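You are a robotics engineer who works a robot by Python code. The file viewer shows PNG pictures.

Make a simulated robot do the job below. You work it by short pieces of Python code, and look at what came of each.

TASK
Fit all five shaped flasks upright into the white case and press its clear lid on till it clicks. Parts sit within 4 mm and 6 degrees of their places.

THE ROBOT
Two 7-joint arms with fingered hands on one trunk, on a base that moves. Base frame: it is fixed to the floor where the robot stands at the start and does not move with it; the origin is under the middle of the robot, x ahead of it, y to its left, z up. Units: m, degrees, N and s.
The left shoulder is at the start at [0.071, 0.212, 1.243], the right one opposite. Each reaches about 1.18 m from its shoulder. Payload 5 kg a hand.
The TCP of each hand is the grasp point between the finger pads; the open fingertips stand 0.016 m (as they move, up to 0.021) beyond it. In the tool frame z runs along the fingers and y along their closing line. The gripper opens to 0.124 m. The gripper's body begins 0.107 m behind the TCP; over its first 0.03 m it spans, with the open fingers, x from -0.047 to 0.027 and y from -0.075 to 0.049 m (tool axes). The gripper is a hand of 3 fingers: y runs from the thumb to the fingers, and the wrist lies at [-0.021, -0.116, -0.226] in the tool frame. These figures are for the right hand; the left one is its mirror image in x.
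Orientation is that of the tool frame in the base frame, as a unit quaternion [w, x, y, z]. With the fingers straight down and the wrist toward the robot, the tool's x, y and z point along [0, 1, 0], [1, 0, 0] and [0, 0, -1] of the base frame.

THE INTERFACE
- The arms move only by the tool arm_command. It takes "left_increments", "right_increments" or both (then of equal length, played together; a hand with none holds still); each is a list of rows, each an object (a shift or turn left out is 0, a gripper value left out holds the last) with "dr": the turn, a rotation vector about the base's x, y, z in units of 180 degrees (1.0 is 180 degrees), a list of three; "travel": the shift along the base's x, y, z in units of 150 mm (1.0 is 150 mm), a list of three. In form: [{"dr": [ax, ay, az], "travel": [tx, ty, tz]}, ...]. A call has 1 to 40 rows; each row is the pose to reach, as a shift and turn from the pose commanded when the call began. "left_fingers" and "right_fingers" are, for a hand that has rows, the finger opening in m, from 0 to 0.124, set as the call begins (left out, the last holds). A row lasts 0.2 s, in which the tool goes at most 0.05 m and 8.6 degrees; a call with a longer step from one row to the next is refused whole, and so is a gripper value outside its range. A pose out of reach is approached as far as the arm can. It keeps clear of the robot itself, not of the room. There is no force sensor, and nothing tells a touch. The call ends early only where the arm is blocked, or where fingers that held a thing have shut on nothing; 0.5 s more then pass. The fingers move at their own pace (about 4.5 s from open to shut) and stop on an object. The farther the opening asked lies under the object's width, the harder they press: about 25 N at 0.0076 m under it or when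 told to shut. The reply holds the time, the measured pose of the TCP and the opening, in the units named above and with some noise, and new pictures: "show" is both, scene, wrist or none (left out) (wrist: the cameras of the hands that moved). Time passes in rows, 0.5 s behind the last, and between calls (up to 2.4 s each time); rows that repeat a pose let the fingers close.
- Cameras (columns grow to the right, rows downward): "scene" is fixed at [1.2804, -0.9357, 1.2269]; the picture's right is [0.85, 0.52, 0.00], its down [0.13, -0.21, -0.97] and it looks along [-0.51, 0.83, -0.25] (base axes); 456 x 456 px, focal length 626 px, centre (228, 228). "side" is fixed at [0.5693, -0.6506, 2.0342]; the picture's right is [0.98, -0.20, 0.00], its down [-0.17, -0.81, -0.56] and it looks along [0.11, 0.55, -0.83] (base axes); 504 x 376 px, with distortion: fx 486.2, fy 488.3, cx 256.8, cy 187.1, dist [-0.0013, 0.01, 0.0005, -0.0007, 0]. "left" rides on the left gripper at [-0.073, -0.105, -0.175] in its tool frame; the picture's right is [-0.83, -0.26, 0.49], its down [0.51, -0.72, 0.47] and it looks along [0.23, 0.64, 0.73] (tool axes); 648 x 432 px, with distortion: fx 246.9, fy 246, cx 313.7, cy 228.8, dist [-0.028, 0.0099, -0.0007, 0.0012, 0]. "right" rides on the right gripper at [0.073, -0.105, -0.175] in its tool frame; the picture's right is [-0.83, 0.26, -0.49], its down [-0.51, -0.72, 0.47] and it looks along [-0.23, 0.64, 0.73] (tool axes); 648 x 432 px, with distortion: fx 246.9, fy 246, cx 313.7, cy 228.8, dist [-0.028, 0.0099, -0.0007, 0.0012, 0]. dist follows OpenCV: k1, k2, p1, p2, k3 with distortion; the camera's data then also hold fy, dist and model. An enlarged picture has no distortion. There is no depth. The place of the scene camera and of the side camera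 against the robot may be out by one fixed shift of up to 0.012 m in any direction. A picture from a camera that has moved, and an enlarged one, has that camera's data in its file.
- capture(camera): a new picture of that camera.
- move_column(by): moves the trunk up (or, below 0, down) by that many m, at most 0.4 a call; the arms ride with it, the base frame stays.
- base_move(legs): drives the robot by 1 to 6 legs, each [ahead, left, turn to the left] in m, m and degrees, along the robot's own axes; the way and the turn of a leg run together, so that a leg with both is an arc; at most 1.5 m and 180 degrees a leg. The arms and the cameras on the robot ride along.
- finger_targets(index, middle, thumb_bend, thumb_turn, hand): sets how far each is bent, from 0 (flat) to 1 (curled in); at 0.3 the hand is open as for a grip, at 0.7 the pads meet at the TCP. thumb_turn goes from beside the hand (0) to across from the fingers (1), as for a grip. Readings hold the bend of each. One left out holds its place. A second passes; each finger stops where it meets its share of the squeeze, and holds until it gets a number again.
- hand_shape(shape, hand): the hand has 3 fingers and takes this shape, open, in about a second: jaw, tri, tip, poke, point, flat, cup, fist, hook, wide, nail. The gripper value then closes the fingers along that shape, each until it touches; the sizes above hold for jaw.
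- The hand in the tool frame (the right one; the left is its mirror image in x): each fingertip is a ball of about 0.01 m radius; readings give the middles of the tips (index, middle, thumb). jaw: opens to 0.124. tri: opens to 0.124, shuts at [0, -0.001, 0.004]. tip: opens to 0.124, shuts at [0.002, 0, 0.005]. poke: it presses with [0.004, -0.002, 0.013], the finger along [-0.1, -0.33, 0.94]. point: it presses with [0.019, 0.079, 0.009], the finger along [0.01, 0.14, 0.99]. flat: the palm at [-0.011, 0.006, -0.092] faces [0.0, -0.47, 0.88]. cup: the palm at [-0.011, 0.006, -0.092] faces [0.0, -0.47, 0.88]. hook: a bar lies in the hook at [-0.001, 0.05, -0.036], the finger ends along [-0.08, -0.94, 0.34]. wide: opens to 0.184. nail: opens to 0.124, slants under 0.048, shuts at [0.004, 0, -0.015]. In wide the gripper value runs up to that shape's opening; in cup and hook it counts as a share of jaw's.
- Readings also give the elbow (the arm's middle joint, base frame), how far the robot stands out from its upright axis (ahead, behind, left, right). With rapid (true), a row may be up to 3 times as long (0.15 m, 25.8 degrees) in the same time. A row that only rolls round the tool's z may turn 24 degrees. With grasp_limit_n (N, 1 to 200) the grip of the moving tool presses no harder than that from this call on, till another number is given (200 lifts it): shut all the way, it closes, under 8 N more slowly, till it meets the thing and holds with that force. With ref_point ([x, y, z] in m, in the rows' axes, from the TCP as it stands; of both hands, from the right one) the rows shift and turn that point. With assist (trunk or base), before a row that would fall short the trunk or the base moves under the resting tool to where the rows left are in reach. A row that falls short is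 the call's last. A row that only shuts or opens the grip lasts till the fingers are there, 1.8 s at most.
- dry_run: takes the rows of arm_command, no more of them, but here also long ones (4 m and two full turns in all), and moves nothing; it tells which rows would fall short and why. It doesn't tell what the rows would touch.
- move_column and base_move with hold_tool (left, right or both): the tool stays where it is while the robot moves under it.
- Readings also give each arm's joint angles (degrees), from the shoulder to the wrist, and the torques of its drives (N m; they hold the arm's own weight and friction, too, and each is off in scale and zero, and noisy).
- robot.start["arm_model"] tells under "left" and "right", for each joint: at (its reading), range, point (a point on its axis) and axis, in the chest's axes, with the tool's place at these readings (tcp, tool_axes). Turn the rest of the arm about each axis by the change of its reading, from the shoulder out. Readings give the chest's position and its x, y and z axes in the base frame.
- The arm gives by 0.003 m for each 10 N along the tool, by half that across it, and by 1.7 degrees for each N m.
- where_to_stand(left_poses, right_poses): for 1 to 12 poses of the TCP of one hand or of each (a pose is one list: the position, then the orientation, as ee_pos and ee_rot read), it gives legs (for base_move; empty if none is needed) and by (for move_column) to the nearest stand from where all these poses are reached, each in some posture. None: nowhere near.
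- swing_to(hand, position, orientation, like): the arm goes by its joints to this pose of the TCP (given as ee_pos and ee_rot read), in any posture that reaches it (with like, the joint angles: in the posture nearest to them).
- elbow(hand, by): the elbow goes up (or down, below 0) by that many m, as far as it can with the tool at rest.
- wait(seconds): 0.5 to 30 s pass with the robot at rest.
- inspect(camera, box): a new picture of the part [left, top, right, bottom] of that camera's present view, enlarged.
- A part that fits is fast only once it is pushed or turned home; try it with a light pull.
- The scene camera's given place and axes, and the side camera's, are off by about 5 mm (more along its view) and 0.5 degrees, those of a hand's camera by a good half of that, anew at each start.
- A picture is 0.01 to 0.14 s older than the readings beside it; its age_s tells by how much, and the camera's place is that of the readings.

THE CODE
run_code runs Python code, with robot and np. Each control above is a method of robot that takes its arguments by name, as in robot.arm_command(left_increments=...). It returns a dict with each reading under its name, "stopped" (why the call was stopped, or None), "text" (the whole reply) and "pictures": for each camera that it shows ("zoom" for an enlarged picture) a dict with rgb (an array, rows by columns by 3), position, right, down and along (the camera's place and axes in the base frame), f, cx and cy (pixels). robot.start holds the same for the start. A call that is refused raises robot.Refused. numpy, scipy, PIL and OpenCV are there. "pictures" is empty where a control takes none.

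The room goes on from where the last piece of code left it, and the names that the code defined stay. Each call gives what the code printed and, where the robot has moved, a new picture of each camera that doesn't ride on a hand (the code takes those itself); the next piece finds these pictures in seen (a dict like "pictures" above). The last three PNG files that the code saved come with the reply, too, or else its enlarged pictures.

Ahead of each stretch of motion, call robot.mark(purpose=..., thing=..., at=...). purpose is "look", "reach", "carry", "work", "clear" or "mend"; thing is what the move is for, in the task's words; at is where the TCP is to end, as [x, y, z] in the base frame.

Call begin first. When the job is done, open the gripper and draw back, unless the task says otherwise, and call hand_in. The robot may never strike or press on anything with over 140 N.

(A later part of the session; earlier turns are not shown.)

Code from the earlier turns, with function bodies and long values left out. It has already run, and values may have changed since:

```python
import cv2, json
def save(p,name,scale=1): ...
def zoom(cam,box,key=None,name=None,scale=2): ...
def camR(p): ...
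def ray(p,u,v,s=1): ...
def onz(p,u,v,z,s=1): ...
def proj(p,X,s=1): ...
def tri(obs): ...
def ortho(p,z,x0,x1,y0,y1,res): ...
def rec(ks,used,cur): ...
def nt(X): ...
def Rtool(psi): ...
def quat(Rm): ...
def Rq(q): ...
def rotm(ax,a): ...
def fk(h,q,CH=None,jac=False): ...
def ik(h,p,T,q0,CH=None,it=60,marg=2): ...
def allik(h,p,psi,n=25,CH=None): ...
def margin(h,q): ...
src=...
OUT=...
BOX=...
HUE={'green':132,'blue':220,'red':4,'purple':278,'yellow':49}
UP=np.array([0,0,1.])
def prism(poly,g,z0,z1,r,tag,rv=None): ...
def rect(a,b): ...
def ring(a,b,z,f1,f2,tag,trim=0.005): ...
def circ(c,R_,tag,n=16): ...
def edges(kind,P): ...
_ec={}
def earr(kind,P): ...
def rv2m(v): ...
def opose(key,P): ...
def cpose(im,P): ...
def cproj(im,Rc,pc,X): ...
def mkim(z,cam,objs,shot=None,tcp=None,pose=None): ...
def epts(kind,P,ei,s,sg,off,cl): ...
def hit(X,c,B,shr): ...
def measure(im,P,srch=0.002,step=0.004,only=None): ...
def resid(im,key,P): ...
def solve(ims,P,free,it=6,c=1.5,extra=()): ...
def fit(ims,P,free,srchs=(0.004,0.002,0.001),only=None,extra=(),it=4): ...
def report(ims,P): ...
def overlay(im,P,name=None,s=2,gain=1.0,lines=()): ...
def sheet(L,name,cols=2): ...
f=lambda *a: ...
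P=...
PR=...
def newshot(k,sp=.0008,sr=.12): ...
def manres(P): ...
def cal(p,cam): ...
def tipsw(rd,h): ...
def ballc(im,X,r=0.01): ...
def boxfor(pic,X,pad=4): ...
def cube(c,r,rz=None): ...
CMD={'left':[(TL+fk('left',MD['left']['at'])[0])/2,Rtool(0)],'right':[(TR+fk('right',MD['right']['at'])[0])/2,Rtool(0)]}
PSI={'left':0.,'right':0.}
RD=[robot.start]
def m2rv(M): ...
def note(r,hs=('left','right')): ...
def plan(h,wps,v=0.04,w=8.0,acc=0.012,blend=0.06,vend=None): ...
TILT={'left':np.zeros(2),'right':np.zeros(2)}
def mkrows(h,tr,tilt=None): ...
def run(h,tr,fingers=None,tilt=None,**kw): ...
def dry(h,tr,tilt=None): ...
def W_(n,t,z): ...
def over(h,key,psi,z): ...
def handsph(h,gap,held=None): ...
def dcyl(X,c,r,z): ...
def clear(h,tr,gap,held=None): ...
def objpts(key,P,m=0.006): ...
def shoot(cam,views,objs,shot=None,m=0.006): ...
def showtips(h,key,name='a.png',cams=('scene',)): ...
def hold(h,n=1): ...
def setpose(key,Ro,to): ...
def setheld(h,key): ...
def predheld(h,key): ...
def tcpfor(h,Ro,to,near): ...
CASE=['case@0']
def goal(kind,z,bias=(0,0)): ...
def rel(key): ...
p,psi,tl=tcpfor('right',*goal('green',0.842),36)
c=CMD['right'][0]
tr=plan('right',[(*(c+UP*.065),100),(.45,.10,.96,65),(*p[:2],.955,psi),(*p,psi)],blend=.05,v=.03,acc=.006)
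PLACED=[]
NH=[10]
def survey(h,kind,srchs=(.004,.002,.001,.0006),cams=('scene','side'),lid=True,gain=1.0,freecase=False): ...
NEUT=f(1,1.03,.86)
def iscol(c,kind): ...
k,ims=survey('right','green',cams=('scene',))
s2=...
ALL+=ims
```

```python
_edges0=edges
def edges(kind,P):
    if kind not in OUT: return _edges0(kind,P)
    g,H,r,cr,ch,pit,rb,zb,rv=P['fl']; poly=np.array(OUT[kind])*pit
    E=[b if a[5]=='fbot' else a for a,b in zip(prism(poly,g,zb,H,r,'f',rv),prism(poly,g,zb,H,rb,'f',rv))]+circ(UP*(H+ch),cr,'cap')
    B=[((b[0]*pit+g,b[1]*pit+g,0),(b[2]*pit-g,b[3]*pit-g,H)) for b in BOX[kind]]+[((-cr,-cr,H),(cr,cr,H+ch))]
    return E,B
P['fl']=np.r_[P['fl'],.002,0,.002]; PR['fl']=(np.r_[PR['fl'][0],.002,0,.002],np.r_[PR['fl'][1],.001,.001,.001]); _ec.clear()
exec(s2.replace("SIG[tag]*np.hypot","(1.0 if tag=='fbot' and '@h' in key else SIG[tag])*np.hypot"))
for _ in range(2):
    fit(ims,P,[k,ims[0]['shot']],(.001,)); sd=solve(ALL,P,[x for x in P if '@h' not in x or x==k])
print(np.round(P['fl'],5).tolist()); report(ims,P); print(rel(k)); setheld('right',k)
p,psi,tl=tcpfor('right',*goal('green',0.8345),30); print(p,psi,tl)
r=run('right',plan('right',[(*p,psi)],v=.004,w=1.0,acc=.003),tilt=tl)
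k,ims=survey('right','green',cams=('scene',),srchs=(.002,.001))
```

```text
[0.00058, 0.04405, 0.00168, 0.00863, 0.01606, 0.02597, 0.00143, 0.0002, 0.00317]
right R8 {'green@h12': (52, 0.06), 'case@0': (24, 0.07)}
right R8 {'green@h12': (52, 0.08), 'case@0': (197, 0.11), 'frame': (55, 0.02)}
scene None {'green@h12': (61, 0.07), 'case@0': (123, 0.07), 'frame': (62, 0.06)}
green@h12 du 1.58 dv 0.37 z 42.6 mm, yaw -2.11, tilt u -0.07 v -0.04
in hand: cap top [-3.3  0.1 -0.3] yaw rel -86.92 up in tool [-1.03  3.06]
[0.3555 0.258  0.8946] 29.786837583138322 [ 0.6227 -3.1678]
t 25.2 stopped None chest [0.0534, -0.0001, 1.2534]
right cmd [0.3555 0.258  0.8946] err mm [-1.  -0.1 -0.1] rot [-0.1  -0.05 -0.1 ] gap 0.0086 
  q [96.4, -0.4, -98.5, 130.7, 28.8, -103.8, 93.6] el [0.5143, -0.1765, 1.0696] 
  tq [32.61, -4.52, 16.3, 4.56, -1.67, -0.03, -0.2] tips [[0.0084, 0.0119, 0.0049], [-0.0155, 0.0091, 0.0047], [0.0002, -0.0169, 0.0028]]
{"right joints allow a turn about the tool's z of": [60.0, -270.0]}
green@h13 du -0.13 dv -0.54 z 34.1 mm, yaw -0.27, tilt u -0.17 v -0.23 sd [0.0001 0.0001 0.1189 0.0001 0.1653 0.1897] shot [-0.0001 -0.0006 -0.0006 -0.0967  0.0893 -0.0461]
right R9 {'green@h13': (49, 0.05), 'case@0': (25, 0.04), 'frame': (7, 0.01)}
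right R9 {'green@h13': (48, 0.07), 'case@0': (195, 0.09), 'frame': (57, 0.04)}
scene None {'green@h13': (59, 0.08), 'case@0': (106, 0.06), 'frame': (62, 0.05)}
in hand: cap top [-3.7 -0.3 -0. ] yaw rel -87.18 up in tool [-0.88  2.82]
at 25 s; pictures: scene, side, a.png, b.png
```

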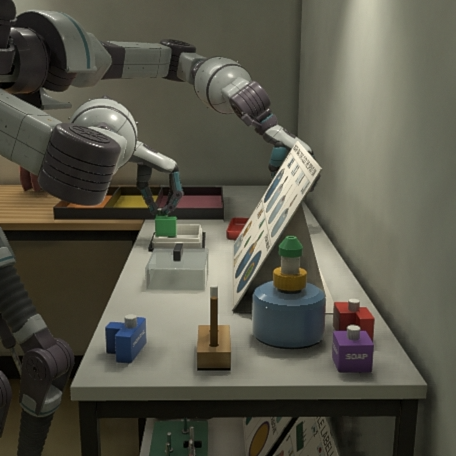

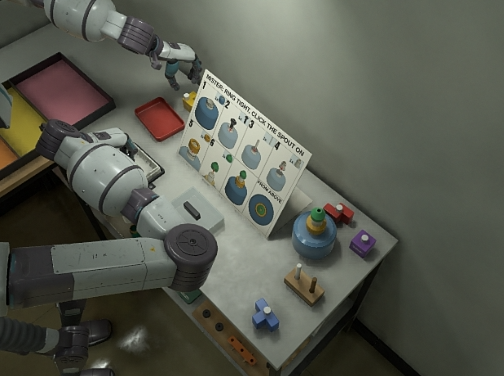

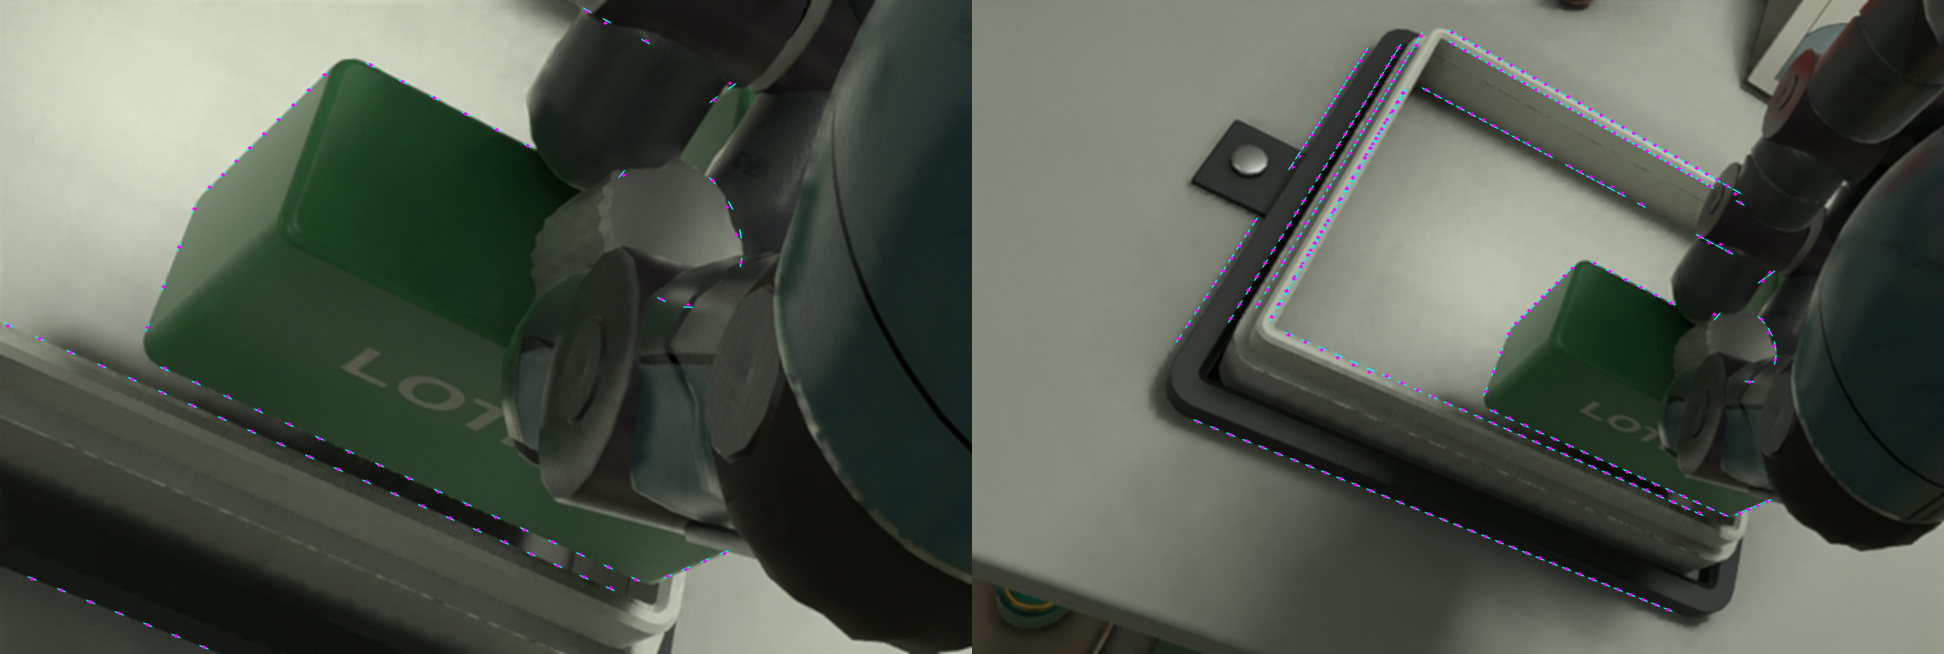

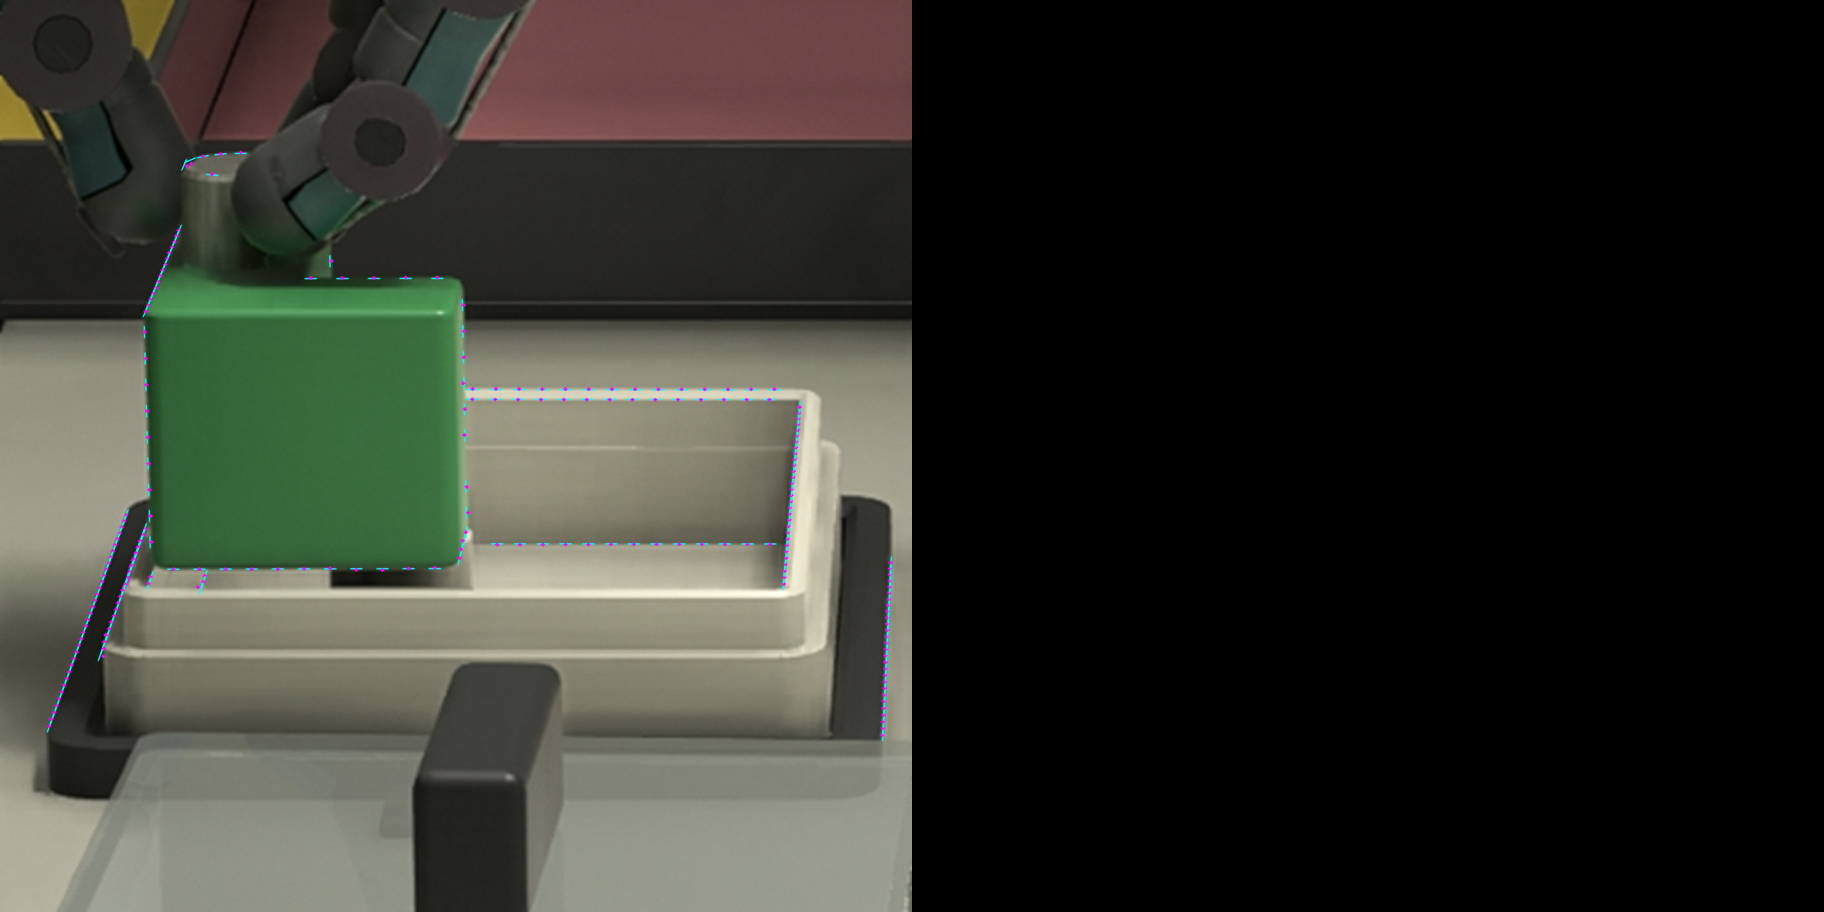

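```python
ALL+=ims; HK=['green@h12',k]
def lower(h,kind,z1,zend=0.8040,b1=(0,0),b2=(0,0),v=.005):
    p1,psi,tl=tcpfor(h,*goal(kind,z1,b1),PSI[h]); p2,_,_=tcpfor(h,*goal(kind,zend,b2),PSI[h])
    tr=plan(h,[(*p1,psi),(*p2,psi)],v=v,w=1.0,acc=.0015,blend=.001)
    rows,Rm,tilt=mkrows(h,tr,tl)
    for i in range(len(rows)):
        rows[i]['dr']=[a*min(1,(i+1)/2) for a in rows[-1]['dr']]
    r=robot.arm_command(**{h+'_increments':rows}); CMD[h]=[np.array(tr[-1][:3]),Rm]; PSI[h]=float(psi); TILT[h]=tilt
    return note(r,(h,))
r=lower('right','green',0.8325,b2=(-.0003,-.0003))
k,ims=survey('right','green',cams=('scene',),srchs=(.003,.002,.001))
```

```text
t 27.4 stopped None chest [0.0533, -0.0002, 1.2535]
right cmd [0.3555 0.2581 0.8644] err mm [-0.8  0.5  0.1] rot [-0.08 -0.49  0.04] gap 0.0084 
  q [95.3, 0.3, -101.8, 129.3, 25.9, -101.1, 94.0] el [0.5122, -0.1796, 1.0606] 
  tq [31.1, -4.3, 15.81, 4.85, -1.61, -0.13, -0.09] tips [[0.0097, 0.0122, 0.0052], [-0.0142, 0.0117, 0.0058], [0.0002, -0.0169, 0.0028]]
{"right joints allow a turn about the tool's z of": [70.0, -90.0]}
green@h14 du 0.41 dv -0.46 z 4.2 mm, yaw 1.56, tilt u -0.02 v -0.37 sd [0.0003 0.0002 0.191  0.0001 0.2779 0.3437] shot [ 0.0001 -0.0004 -0.0006 -0.0033  0.154   0.083 ]
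right R10 {'green@h14': (27, 0.04), 'case@0': (25, 0.19), 'frame': (14, 0.02)}
right R10 {'green@h14': (27, 0.08), 'case@0': (194, 0.25), 'frame': (57, 0.08)}
scene None {'green@h14': (33, 0.09), 'case@0': (121, 0.07), 'frame': (62, 0.05)}
in hand: cap top [-3.9  0.  -0.3] yaw rel -85.62 up in tool [-0.88  2.45]
at 27 s; pictures: scene, side, a.png, b.png
```

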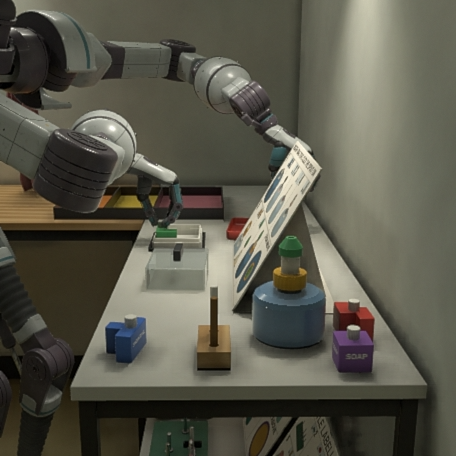

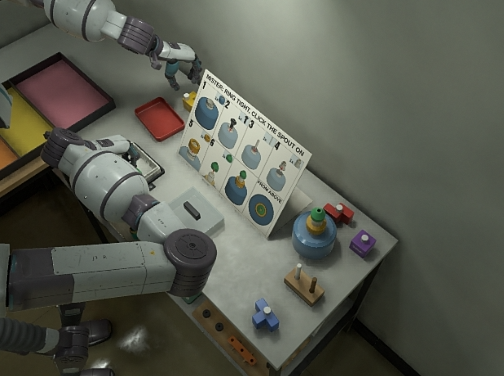

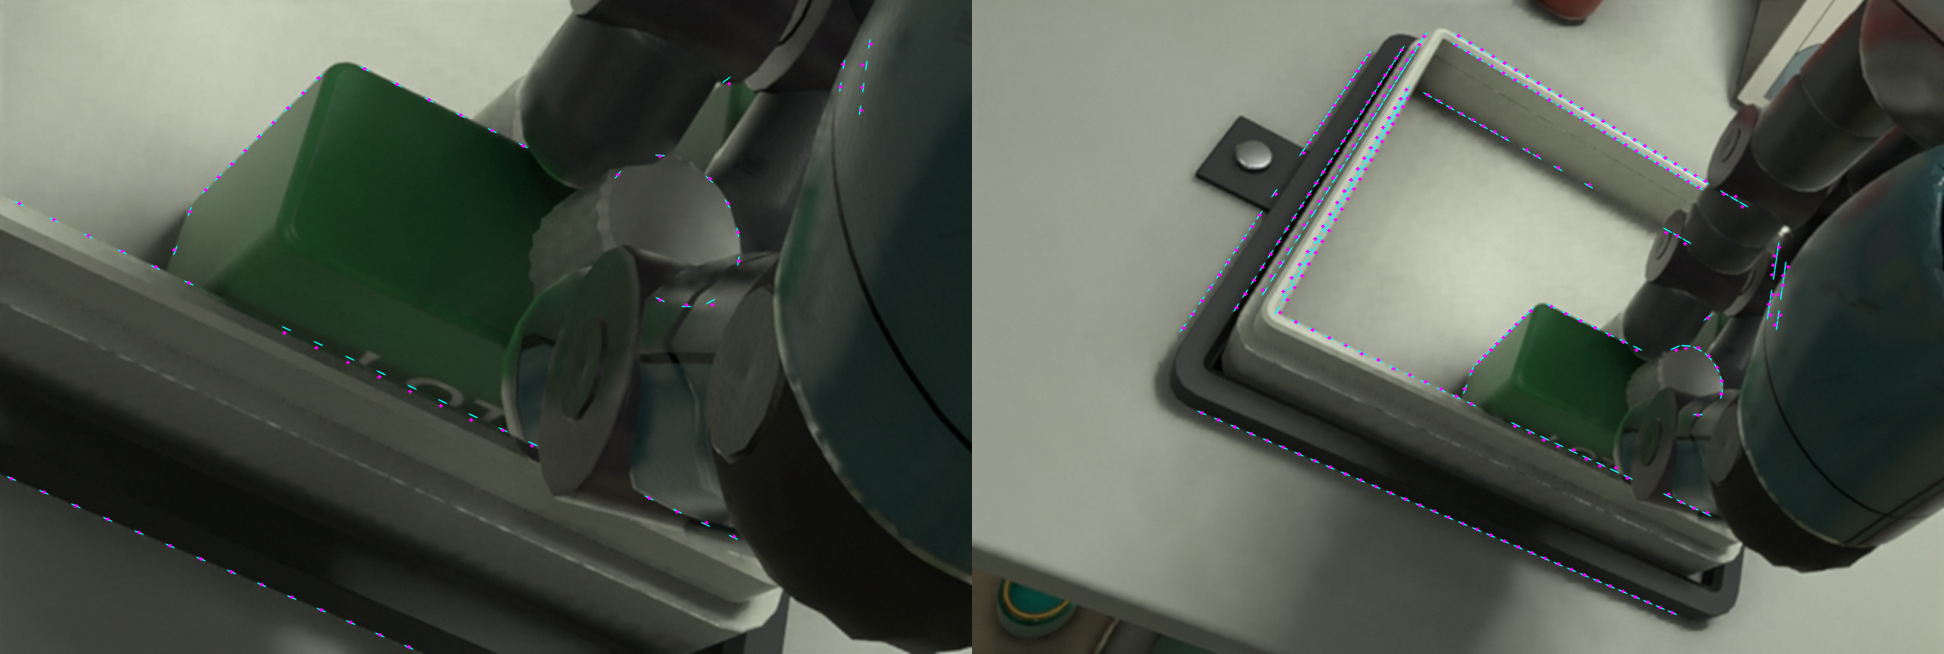

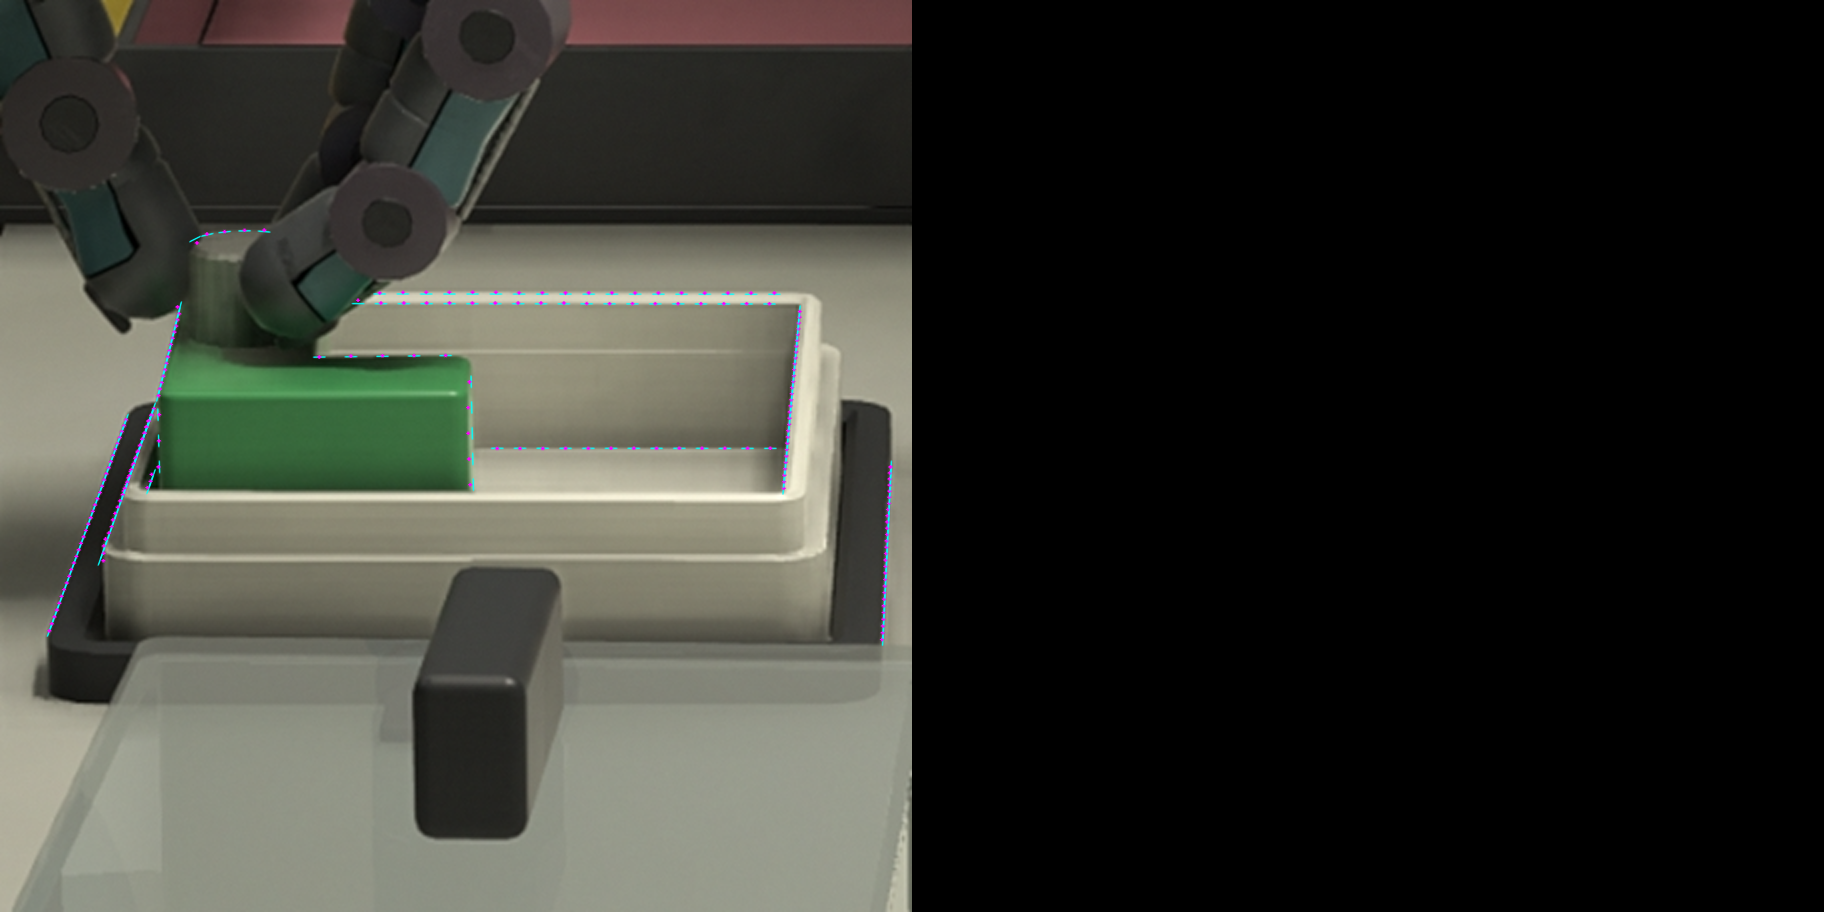

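```python
CAPT={'right':f(-.0036,0,0),'left':f(.0036,0,0)}
c=CMD['right'][0]; pp=over('right','purple@0',38,0.895)
tr=plan('right',[(*(c+UP*.08),PSI['right']),(*W_(.50,-.40,.98),38),(*W_(.62,-.62,1.0),38),(*pp[:2],.98,38),(*pp,38)],blend=.06,v=.042,acc=.01); print(len(tr),dry('right',tr,(0,0)),clear('right',tr,.034))
```

```text
27 every row is in reach
right fingertips at the last pose, as now bent (base frame): [[0.992, -0.089, 0.89], [1.006, -0.109, 0.89], [0.975, -0.114, 0.892]] {'wall': (0.059, 24.5, 7), 'mister': (0.041, 27.0, 5), 'pegs': (0.064, 18.25, 2), 'lid': (0.074, 8.25, 1)}
at 27 s; pictures: scene, side
```

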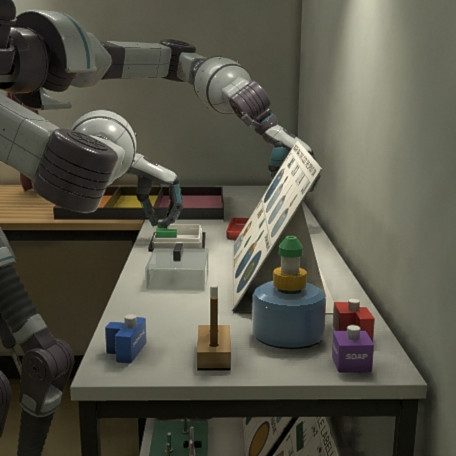

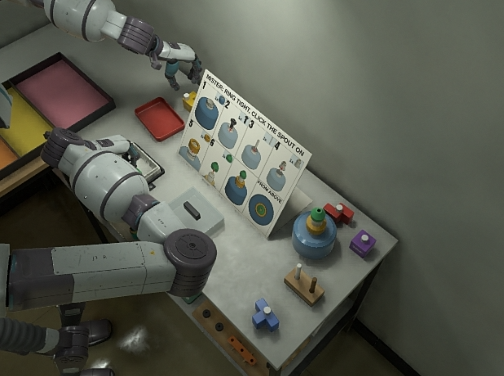

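```python
robot.mark(purpose='clear',thing='green flask',at=c.tolist())
r=run('right',hold('right'),fingers=0.030)
robot.mark(purpose='reach',thing='purple flask',at=over('right','purple@0',38,0.8593).tolist())
r=run('right',tr,tilt=(0,0))
NC=[0]
def casecheck(new=None,init=None,lid=True):
    NC[0]+=1; ck='case@%d'%NC[0]; P[ck]=P[CASE[0]].copy(); ks=[]
    for o in PLACED: n_=o.split('@')[0]+'@in%d'%NC[0]; P[n_]=P[o].copy(); ks.append(n_)
    if new: n_=new+'@in%d'%NC[0]; P[n_]=P[init][:3].copy(); ks.append(n_)
    ims=[]
    for cam in('scene','side'): ims+=shoot(cam,[[ck,'frame']+ks],[ck,'frame']+ks,m=.002)
    for im in ims: im['occ']=['lid@0'] if lid else []
    fit(ims,P,ks,(.003,),only=ks); sd=fit(ims,P,[ck]+ks,(.0015,.001,.0006))
    d=P[ck]-P[CASE[0]]; print('case moved',np.round(nt(f(d[0],d[1],0))[:2]*1000,2),round(d[2],2),P[ck]); CASE[0]=ck; PLACED[:]=ks
    for o in ks: print(rel(o))
    report(ims,P); sheet([overlay(im,P,s=2) for im in ims],'b.png'); return ims
def pregrasp(h,key,cams=('scene',),occ=()):
    L=shoot(h,[[key]],[key],m=.012)
    for cam in cams: L+=shoot(cam,[[key]],[key],m=.012)
    for im in L: im['occ']=list(occ)
    sh=L[0]['shot']; fit(L,P,[sh],(.003,.001)); report(L,P); print('shot',P[sh])
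    tw=CMD[h][0]+np.array(RD[-1][h+'_fingertips'])@CMD[h][1].T
    Rc,pc=cpose(L[0],P); print('camera in commanded tool frame',np.round(CMD[h][1].T@(pc-CMD[h][0])*1000,1),'cmd tcp in cam',np.round(Rc.T@(CMD[h][0]-pc)*1000,1))
    sheet([overlay(im,P,s=1.5,gain=1.2,lines=[ballc(im,t) for t in tw]) for im in L],'a.png'); return L
Rc,pc=cpose(ims[0],P); print('ref tcp in cam',np.round(Rc.T@(ims[0]['tcp']-pc)*1000,1))
cims=casecheck('green',k)
L_=pregrasp('right','purple@0')
for im in ALL:
    if im['cam']=='right': Rc,pc=cpose(im,P); print(im['shot'],np.round(Rc.T@(im['tcp']-pc)*1000,1))
```

```text
t 28.9 stopped None chest [0.0533, -0.0002, 1.2534]
right cmd [0.3555 0.2581 0.8644] err mm [-0.9  0.4  0.1] rot [-0.13 -0.33  0.04] gap 0.0317 
  q [95.3, 0.3, -101.7, 129.3, 25.9, -101.1, 94.0] el [0.5122, -0.1796, 1.0606] 
  tq [31.78, -5.14, 15.99, 4.67, -1.55, -0.1, -0.13] tips [[0.0081, 0.0248, 0.0044], [-0.0171, 0.025, 0.0042], [-0.0001, -0.026, 0.0031]]
{"right joints allow a turn about the tool's z of": [70.0, -90.0]}
t 34.8 stopped None chest [0.0534, -0.0002, 1.2532]
right cmd [ 0.9885 -0.1037  0.895 ] err mm [-0.3  0.8  0.4] rot [ 0.16 -0.2   0.05] gap 0.0308 
  q [104.6, 25.1, -81.2, 55.6, 85.2, -49.9, -10.5] el [0.5103, -0.3775, 1.1554] 
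  tq [55.05, 2.34, 15.95, 2.05, 0.15, 1.28, -0.17] tips [[0.0081, 0.0248, 0.0044], [-0.0171, 0.025, 0.0042], [-0.0001, -0.026, 0.0031]]
{"right joints allow a turn about the tool's z of": [120.0, -40.0]}
ref tcp in cam [  3.1  43.6 215. ]
case moved [-0.    0.46] -0.04 [ 0.3755  0.2985 32.8271]
green@in1 du -0.08 dv 0.41 z 4.2 mm, yaw 1.30, tilt u 0.00 v 0.00
scene None {'case@1': (122, 0.08), 'frame': (62, 0.04), 'green@in1': (43, 0.08)}
side None {'case@1': (239, 0.05), 'frame': (88, 0.08), 'green@in1': (43, 0.06)}
right R11 {'purple@0': (65, 0.04)}
scene None {'purple@0': (66, 0.07)}
shot [0.0003 0.0013 0.0002 0.0685 0.0114 0.0042]
camera in commanded tool frame [  74.9 -106.2 -175.4] cmd tcp in cam [  4.1  45.  213.5]
R0 [  3.   44.5 213.5]
R0 [  3.   44.5 213.5]
R0 [  3.   44.5 213.5]
R0 [  3.   44.5 213.5]
R2 [  4.3  43.4 215. ]
R2 [  4.3  43.4 215. ]
R2 [  4.3  43.4 215. ]
R8 [  3.7  43.9 214.8]
R8 [  3.7  43.9 214.8]
R9 [  3.7  43.4 214.9]
R9 [  3.7  43.4 214.9]
at 35 s; pictures: scene, side, a.png
```

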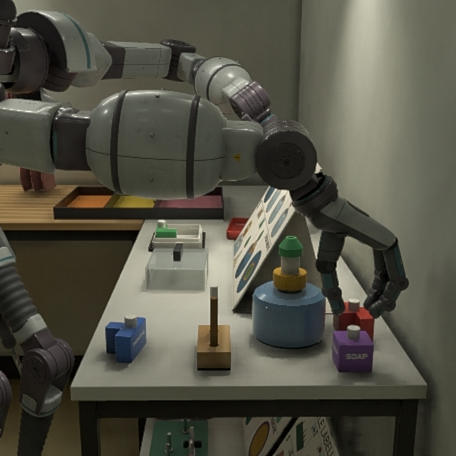

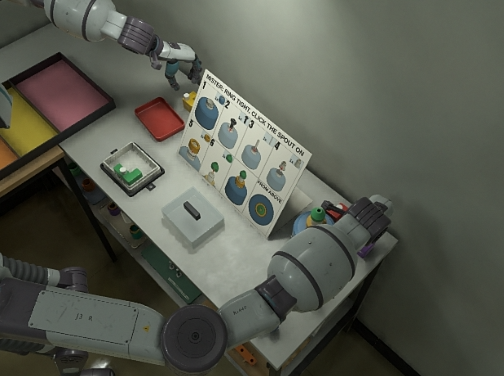

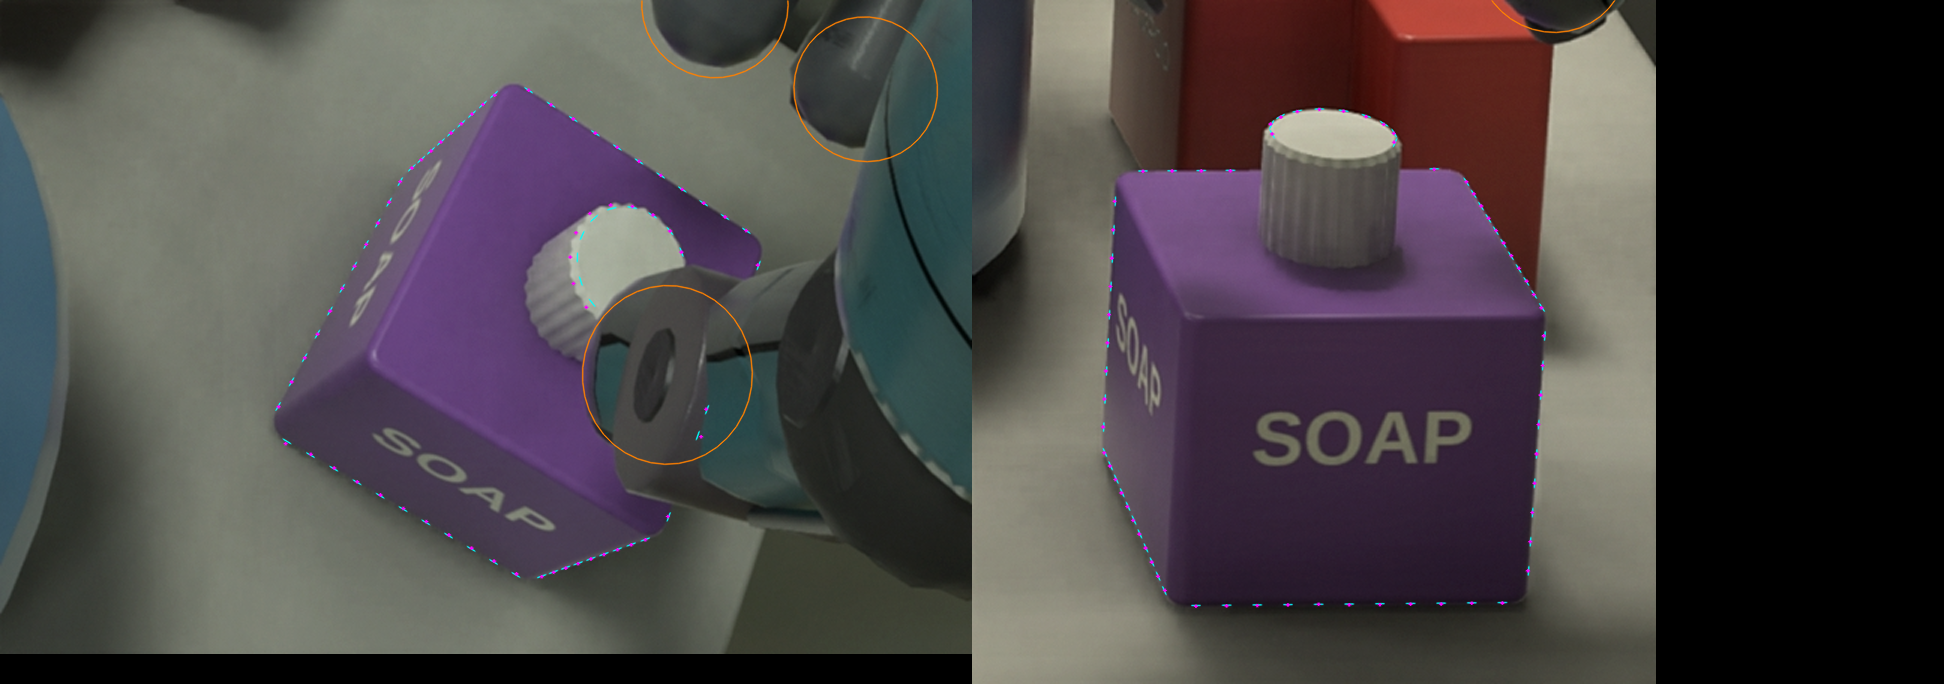

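```python
ALL+=cims+L_
REF={'right':f(3.9,43.5,214.9)/1000}
def tcpoff(h,im):
    Rc,pc=cpose(im,P); return pc+Rc@REF[h]-CMD[h][0]
off=tcpoff('right',L_[0]); print(off)
pp=over('right','purple@0',38,0.8595)-off
r=run('right',plan('right',[(*pp,38)],v=.012,acc=.005,vend=.003))
L_=pregrasp('right','purple@0')
```

```text
[ 0.0011  0.0017 -0.0004]
t 36.2 stopped None chest [0.0533, -0.0001, 1.2532]
right cmd [ 0.9873 -0.1053  0.8599] err mm [-0.4 -0.6 -0.2] rot [ 0.16 -0.2   0.05] gap 0.0308 
  q [102.1, 24.4, -80.7, 54.0, 84.5, -48.0, -11.9] el [0.507, -0.3764, 1.1353] 
  tq [54.21, 1.5, 15.8, 1.52, 0.2, 1.21, -0.21] tips [[0.0086, 0.0237, 0.005], [-0.0171, 0.025, 0.0042], [-0.0001, -0.026, 0.0031]]
{"right joints allow a turn about the tool's z of": [120.0, -30.0]}
right R12 {'purple@0': (55, 0.05)}
scene None {'purple@0': (52, 0.09)}
shot [-0.      0.0023 -0.0006  0.0701 -0.0074  0.0033]
camera in commanded tool frame [  75.3 -106.4 -176. ] cmd tcp in cam [  4.5  45.5 214.2]
at 36 s; pictures: scene, side, a.png
```

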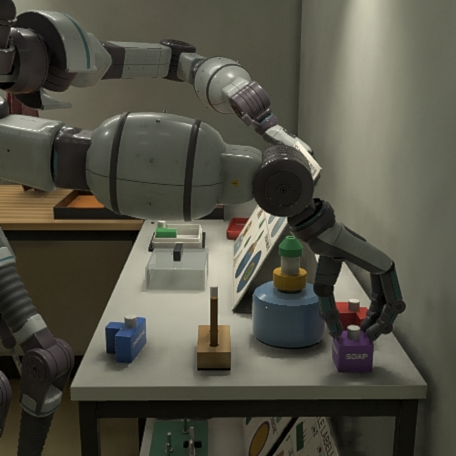

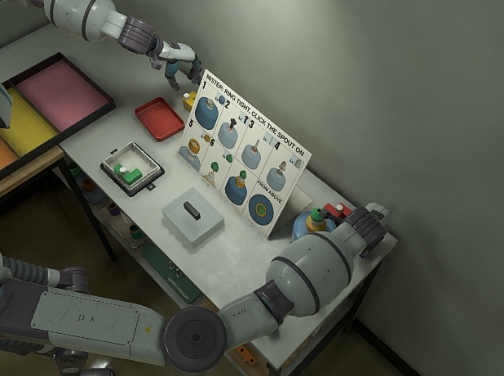

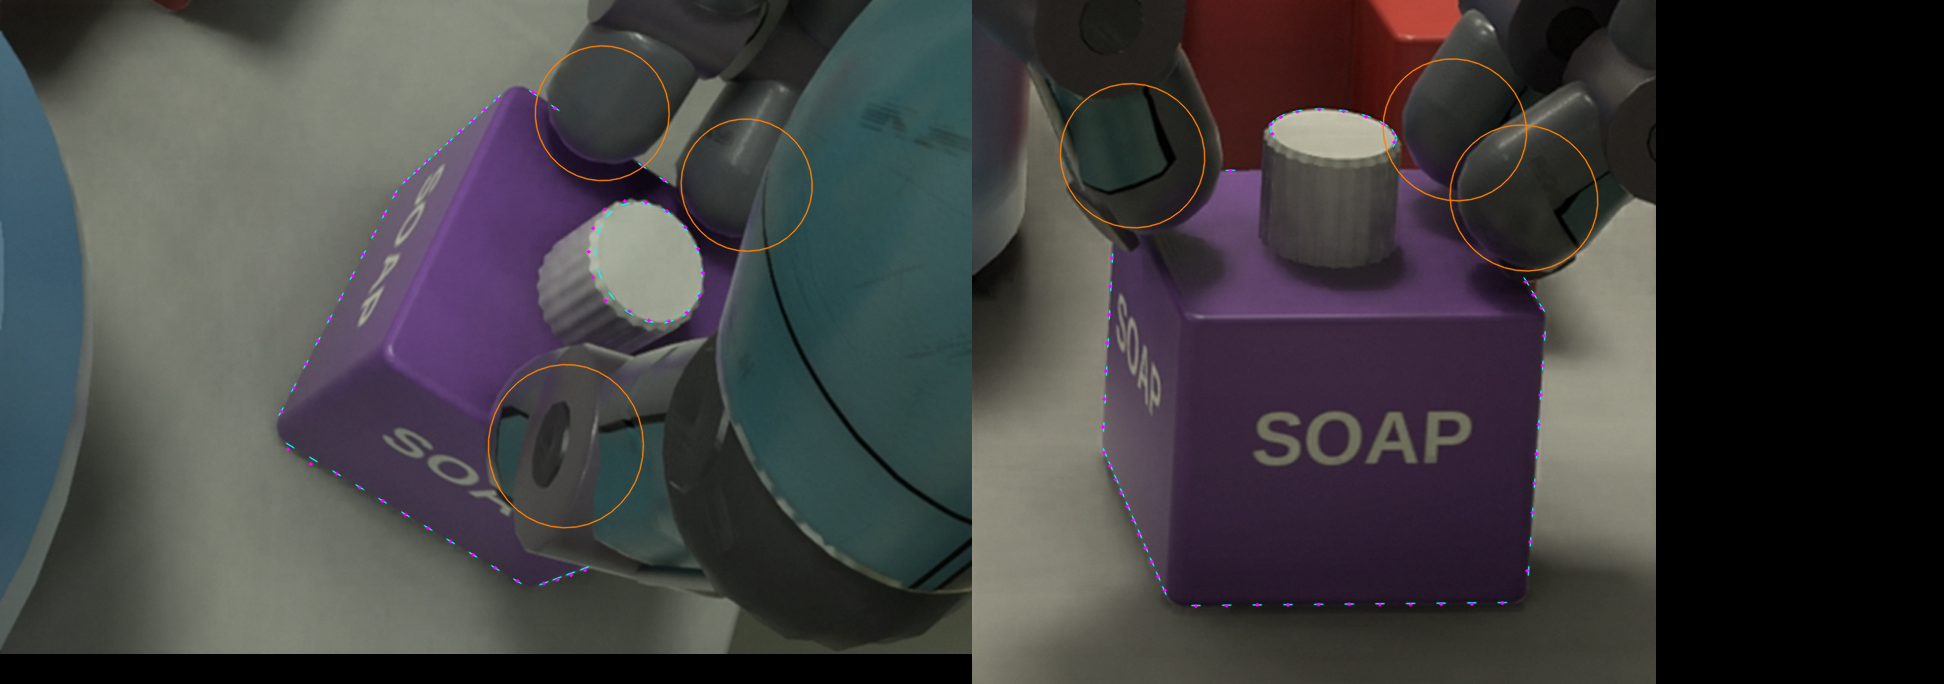

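```python
def grip_lift(h,kind,zup,psi_end,cams=('scene',),occ=(),force=14):
    r=run(h,hold(h,1),fingers=0.0,grasp_limit_n=force)
    NH[0]+=1; k='%s@h%d'%(kind,NH[0]); P[k]=f(*P[kind+'@0'],0.8,0,0)
    def look(k):
        ims=shoot(h,[[k]],[k],m=.01)
        for cam in cams: ims+=shoot(cam,[[k]],[k],m=.01)
        for im in ims: im['occ']=list(occ)
        sd=fit(ims,P,[k,ims[0]['shot']],(.005,.003,.002,.001,.0006)); print(P[k],sd[k]); report(ims,P); setheld(h,k); return ims
    i1=look(k)
    robot.mark(purpose='carry',thing=kind+' flask',at=tcpfor(h,*goal(kind,0.8042),psi_end)[0].tolist())
    r=run(h,plan(h,[(*CMD[h][0][:2],zup,PSI[h])],v=.028,acc=.006,vend=.008))
    NH[0]+=1; k=predheld(h,'%s@h%d'%(kind,NH[0])); i2=look(k)
    sheet([overlay(im,P,s=1.2) for im in i1+i2],'a.png'); return k
k=grip_lift('right','purple',1.0,38)
```

```text
t 37.8 stopped None chest [0.0532, -0.0002, 1.2532]
right cmd [ 0.9873 -0.1053  0.8599] err mm [-0.6 -0.8 -0.2] rot [ 0.05 -0.15  0.05] gap 0.0092 
  q [102.1, 24.4, -80.7, 54.0, 84.5, -48.1, -11.9] el [0.507, -0.3764, 1.1353] 
  tq [54.63, 1.62, 15.44, 1.68, 0.31, 1.07, -0.24] tips [[0.0088, 0.0117, 0.0055], [-0.0157, 0.0116, 0.0051], [-0.0002, -0.0173, 0.0029]]
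{"right joints allow a turn about the tool's z of": [120.0, -30.0]}
[ 0.9913 -0.1089 32.4175  0.801   0.1447 -0.0418] [0.0003 0.0007 0.1666 0.0003 0.2287 0.2352]
right R13 {'purple@h15': (52, 0.05)}
scene None {'purple@h15': (52, 0.05)}
in hand: cap top [-5.3  0.8 -1.6] yaw rel -5.58 up in tool [-0.09 -0.12]
t 40.0 stopped None chest [0.0535, -0.0003, 1.2529]
right cmd [ 0.9873 -0.1053  1.    ] err mm [-2.  -1.1  0.4] rot [ 0.16 -0.2   0.05] gap 0.009 
  q [111.3, 26.6, -80.7, 58.8, 86.8, -56.3, -7.8] el [0.5147, -0.3943, 1.2056] 
  tq [56.27, 0.86, 17.68, 0.59, 0.3, 1.24, -0.2] tips [[0.0088, 0.0109, 0.0041], [-0.0146, 0.0106, 0.0048], [-0.0002, -0.0173, 0.0029]]
{"right joints allow a turn about the tool's z of": [120.0, -40.0]}
[ 0.9901 -0.1076 32.1595  0.9406  0.8075  0.2192] [0.0003 0.0007 0.1647 0.0002 0.2225 0.2248]
right R14 {'purple@h16': (50, 0.03)}
scene None {'purple@h16': (53, 0.02)}
in hand: cap top [-4.3  0.4 -1.1] yaw rel -5.84 up in tool [-0.77 -0.32]
at 40 s; pictures: scene, side, a.png
```

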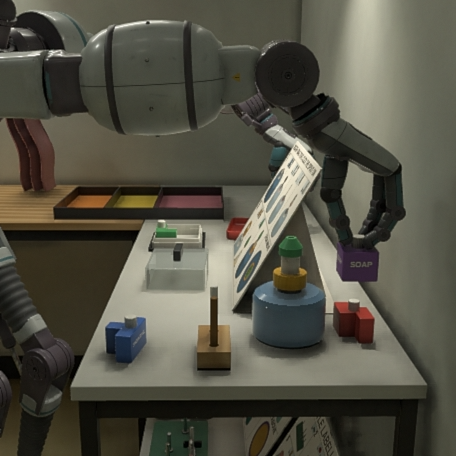

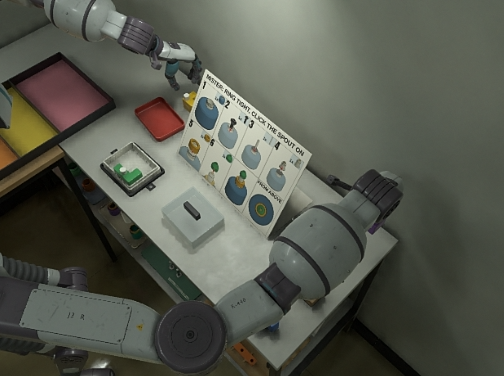

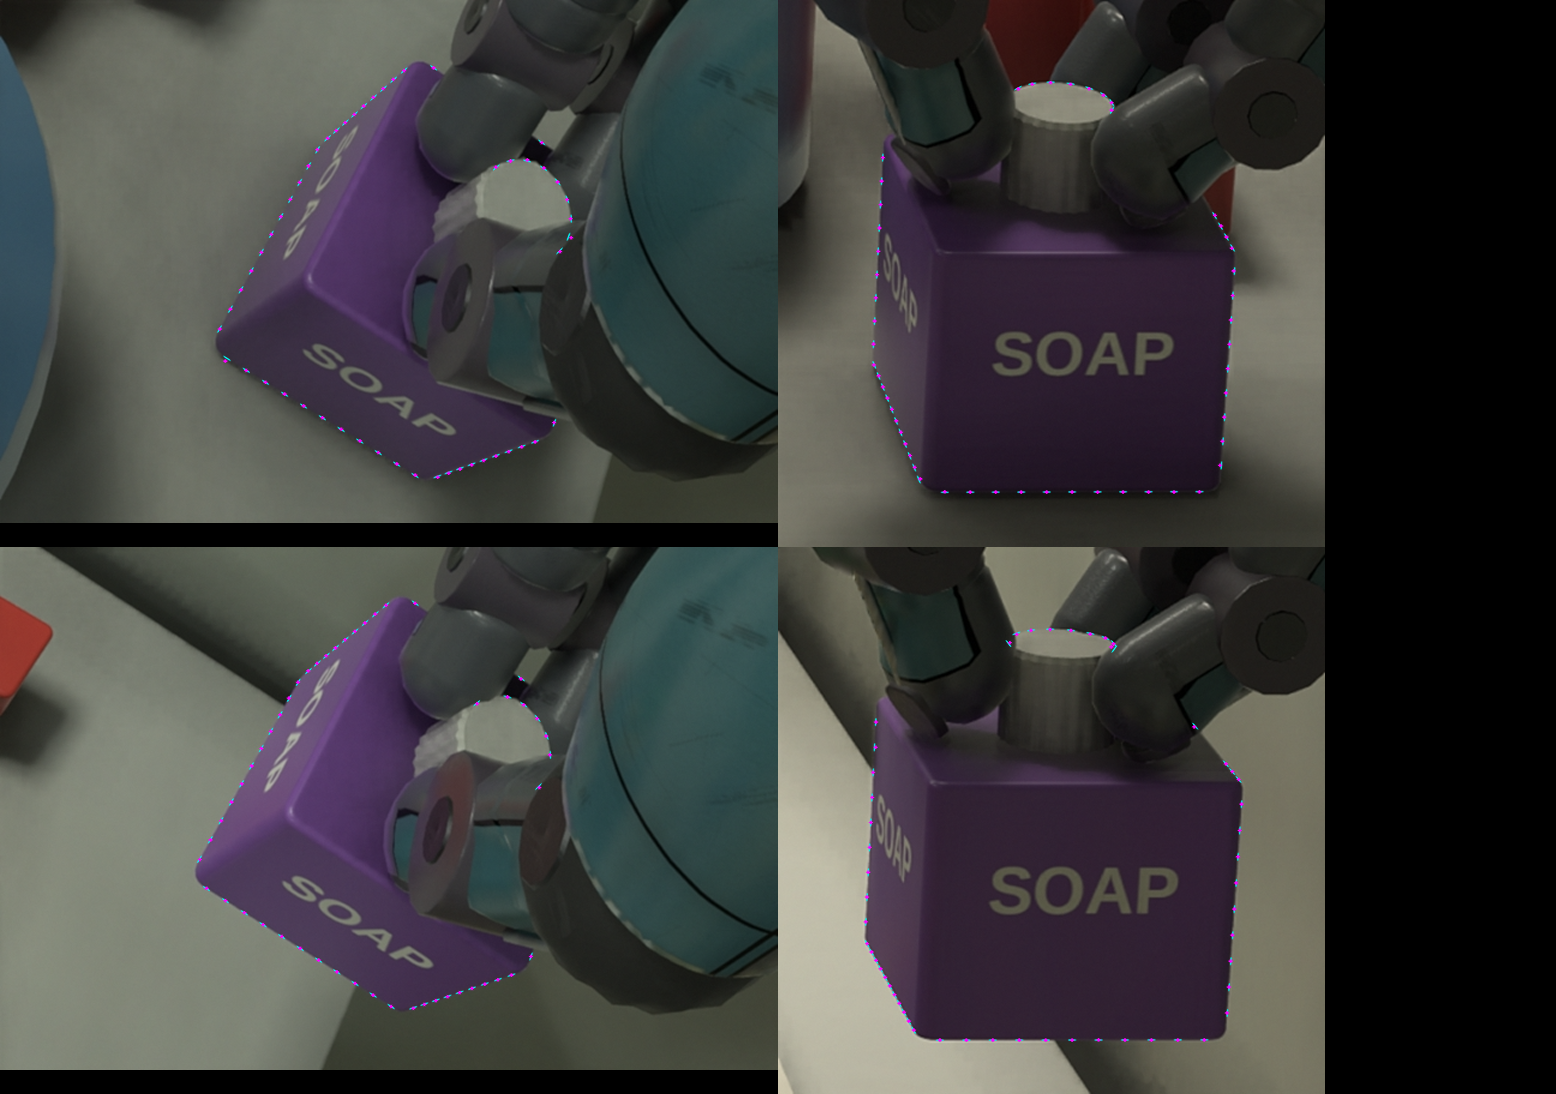

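```python
p,psi,tl=tcpfor('right',*goal('purple',0.8525,(.0004,0)),38); print(p,psi,tl)
tr=plan('right',[(*W_(.60,-.635,1.005),38),(*W_(.49,-.42,.99),38),(*p[:2],.97,psi),(*p,psi)],blend=.06,v=.035,acc=.007,vend=.005); d=dry('right',tr,tl); cl=clear('right',tr,.02,True); print(len(tr),d,cl)
assert d.startswith('every') and min(v[0] for v in cl.values())>.018
r=run('right',tr,tilt=tl)
k,ims=survey('right','purple',cams=('scene',))
```

```text
[0.4159 0.2831 0.9119] 38.66758987022641 [-0.8049 -0.2286]
31 every row is in reach
right fingertips at the last pose, as now bent (base frame): [[0.419, 0.297, 0.908], [0.434, 0.278, 0.907], [0.403, 0.273, 0.909]] {'poster': (0.076, 31.0, 19), 'wall': (0.064, 0.0, 7), 'mister': (0.037, 5.0, 21), 'pegs': (0.015, 10.25, 19), 'lid': (0.04, 21.0, 18)}
Traceback (most recent call last):
  File "code37", line 4, in <module>
    assert d.startswith('every') and min(v[0] for v in cl.values())>.018
           ^^^^^^^^^^^^^^^^^^^^^^^^^^^^^^^^^^^^^^^^^^^^^^^^^^^^^^^^^^^^^
AssertionError
at 40 s; pictures: scene, side
```

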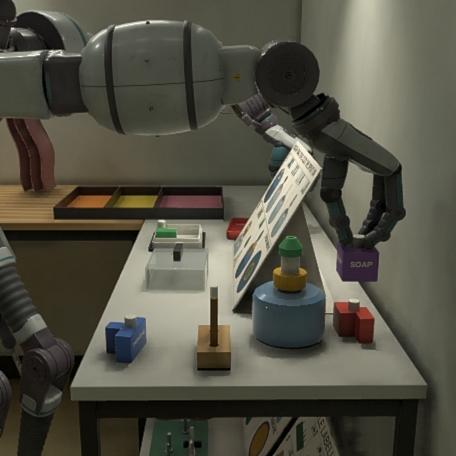

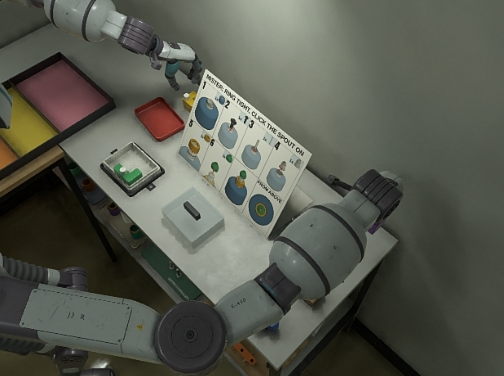

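```python
tr=plan('right',[(*W_(.61,-.63,1.02),38),(*W_(.50,-.42,1.0),38),(*p[:2],.97,psi),(*p,psi)],blend=.06,v=.035,acc=.007,vend=.005); d=dry('right',tr,tl); cl=clear('right',tr,.02,True); print(len(tr),d[:25],cl)
assert d.startswith('every') and min(v[0] for v in cl.values())>.018
r=run('right',tr,tilt=tl)
k,ims=survey('right','purple',cams=('scene',))
```

```text
31 every row is in reach
rig {'poster': (0.076, 31.0, 19), 'wall': (0.064, 0.0, 7), 'mister': (0.035, 5.25, 21), 'pegs': (0.029, 10.0, 19), 'lid': (0.044, 21.0, 18)}
t 46.5 stopped None chest [0.0533, -0.0005, 1.2526]
right cmd [0.4159 0.2831 0.9119] err mm [0.3 0.5 0. ] rot [ 0.19  0.01 -0.11] gap 0.0088 
  q [103.3, 2.8, -95.3, 123.6, 38.9, -88.1, 82.1] el [0.5346, -0.1977, 1.1267] 
  tq [36.08, -2.79, 18.64, 2.72, -1.57, 0.32, -0.1] tips [[0.009, 0.0108, 0.0046], [-0.0151, 0.0126, 0.0048], [0.0009, -0.0168, 0.0025]]
{"right joints allow a turn about the tool's z of": [90.0, -160.0]}
purple@h17 du -0.24 dv 1.56 z 52.1 mm, yaw -0.62, tilt u 0.09 v 0.40 sd [0.0001 0.0001 0.1425 0.0001 0.1674 0.2032] shot [-0.0012 -0.0002 -0.0002 -0.0168  0.2271  0.0155]
right R15 {'purple@h17': (48, 0.04), 'case@1': (42, 0.04), 'frame': (2, 0.07), 'green@in1': (16, 0.12)}
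right R15 {'purple@h17': (48, 0.07), 'case@1': (165, 0.15), 'frame': (51, 0.06), 'green@in1': (52, 0.2)}
scene None {'purple@h17': (58, 0.04), 'case@1': (95, 0.08), 'frame': (62, 0.05), 'green@in1': (39, 0.1)}
in hand: cap top [-2.8  0.3 -0.8] yaw rel -6.46 up in tool [-0.9   0.06]
at 47 s; pictures: scene, side, a.png, b.png
```

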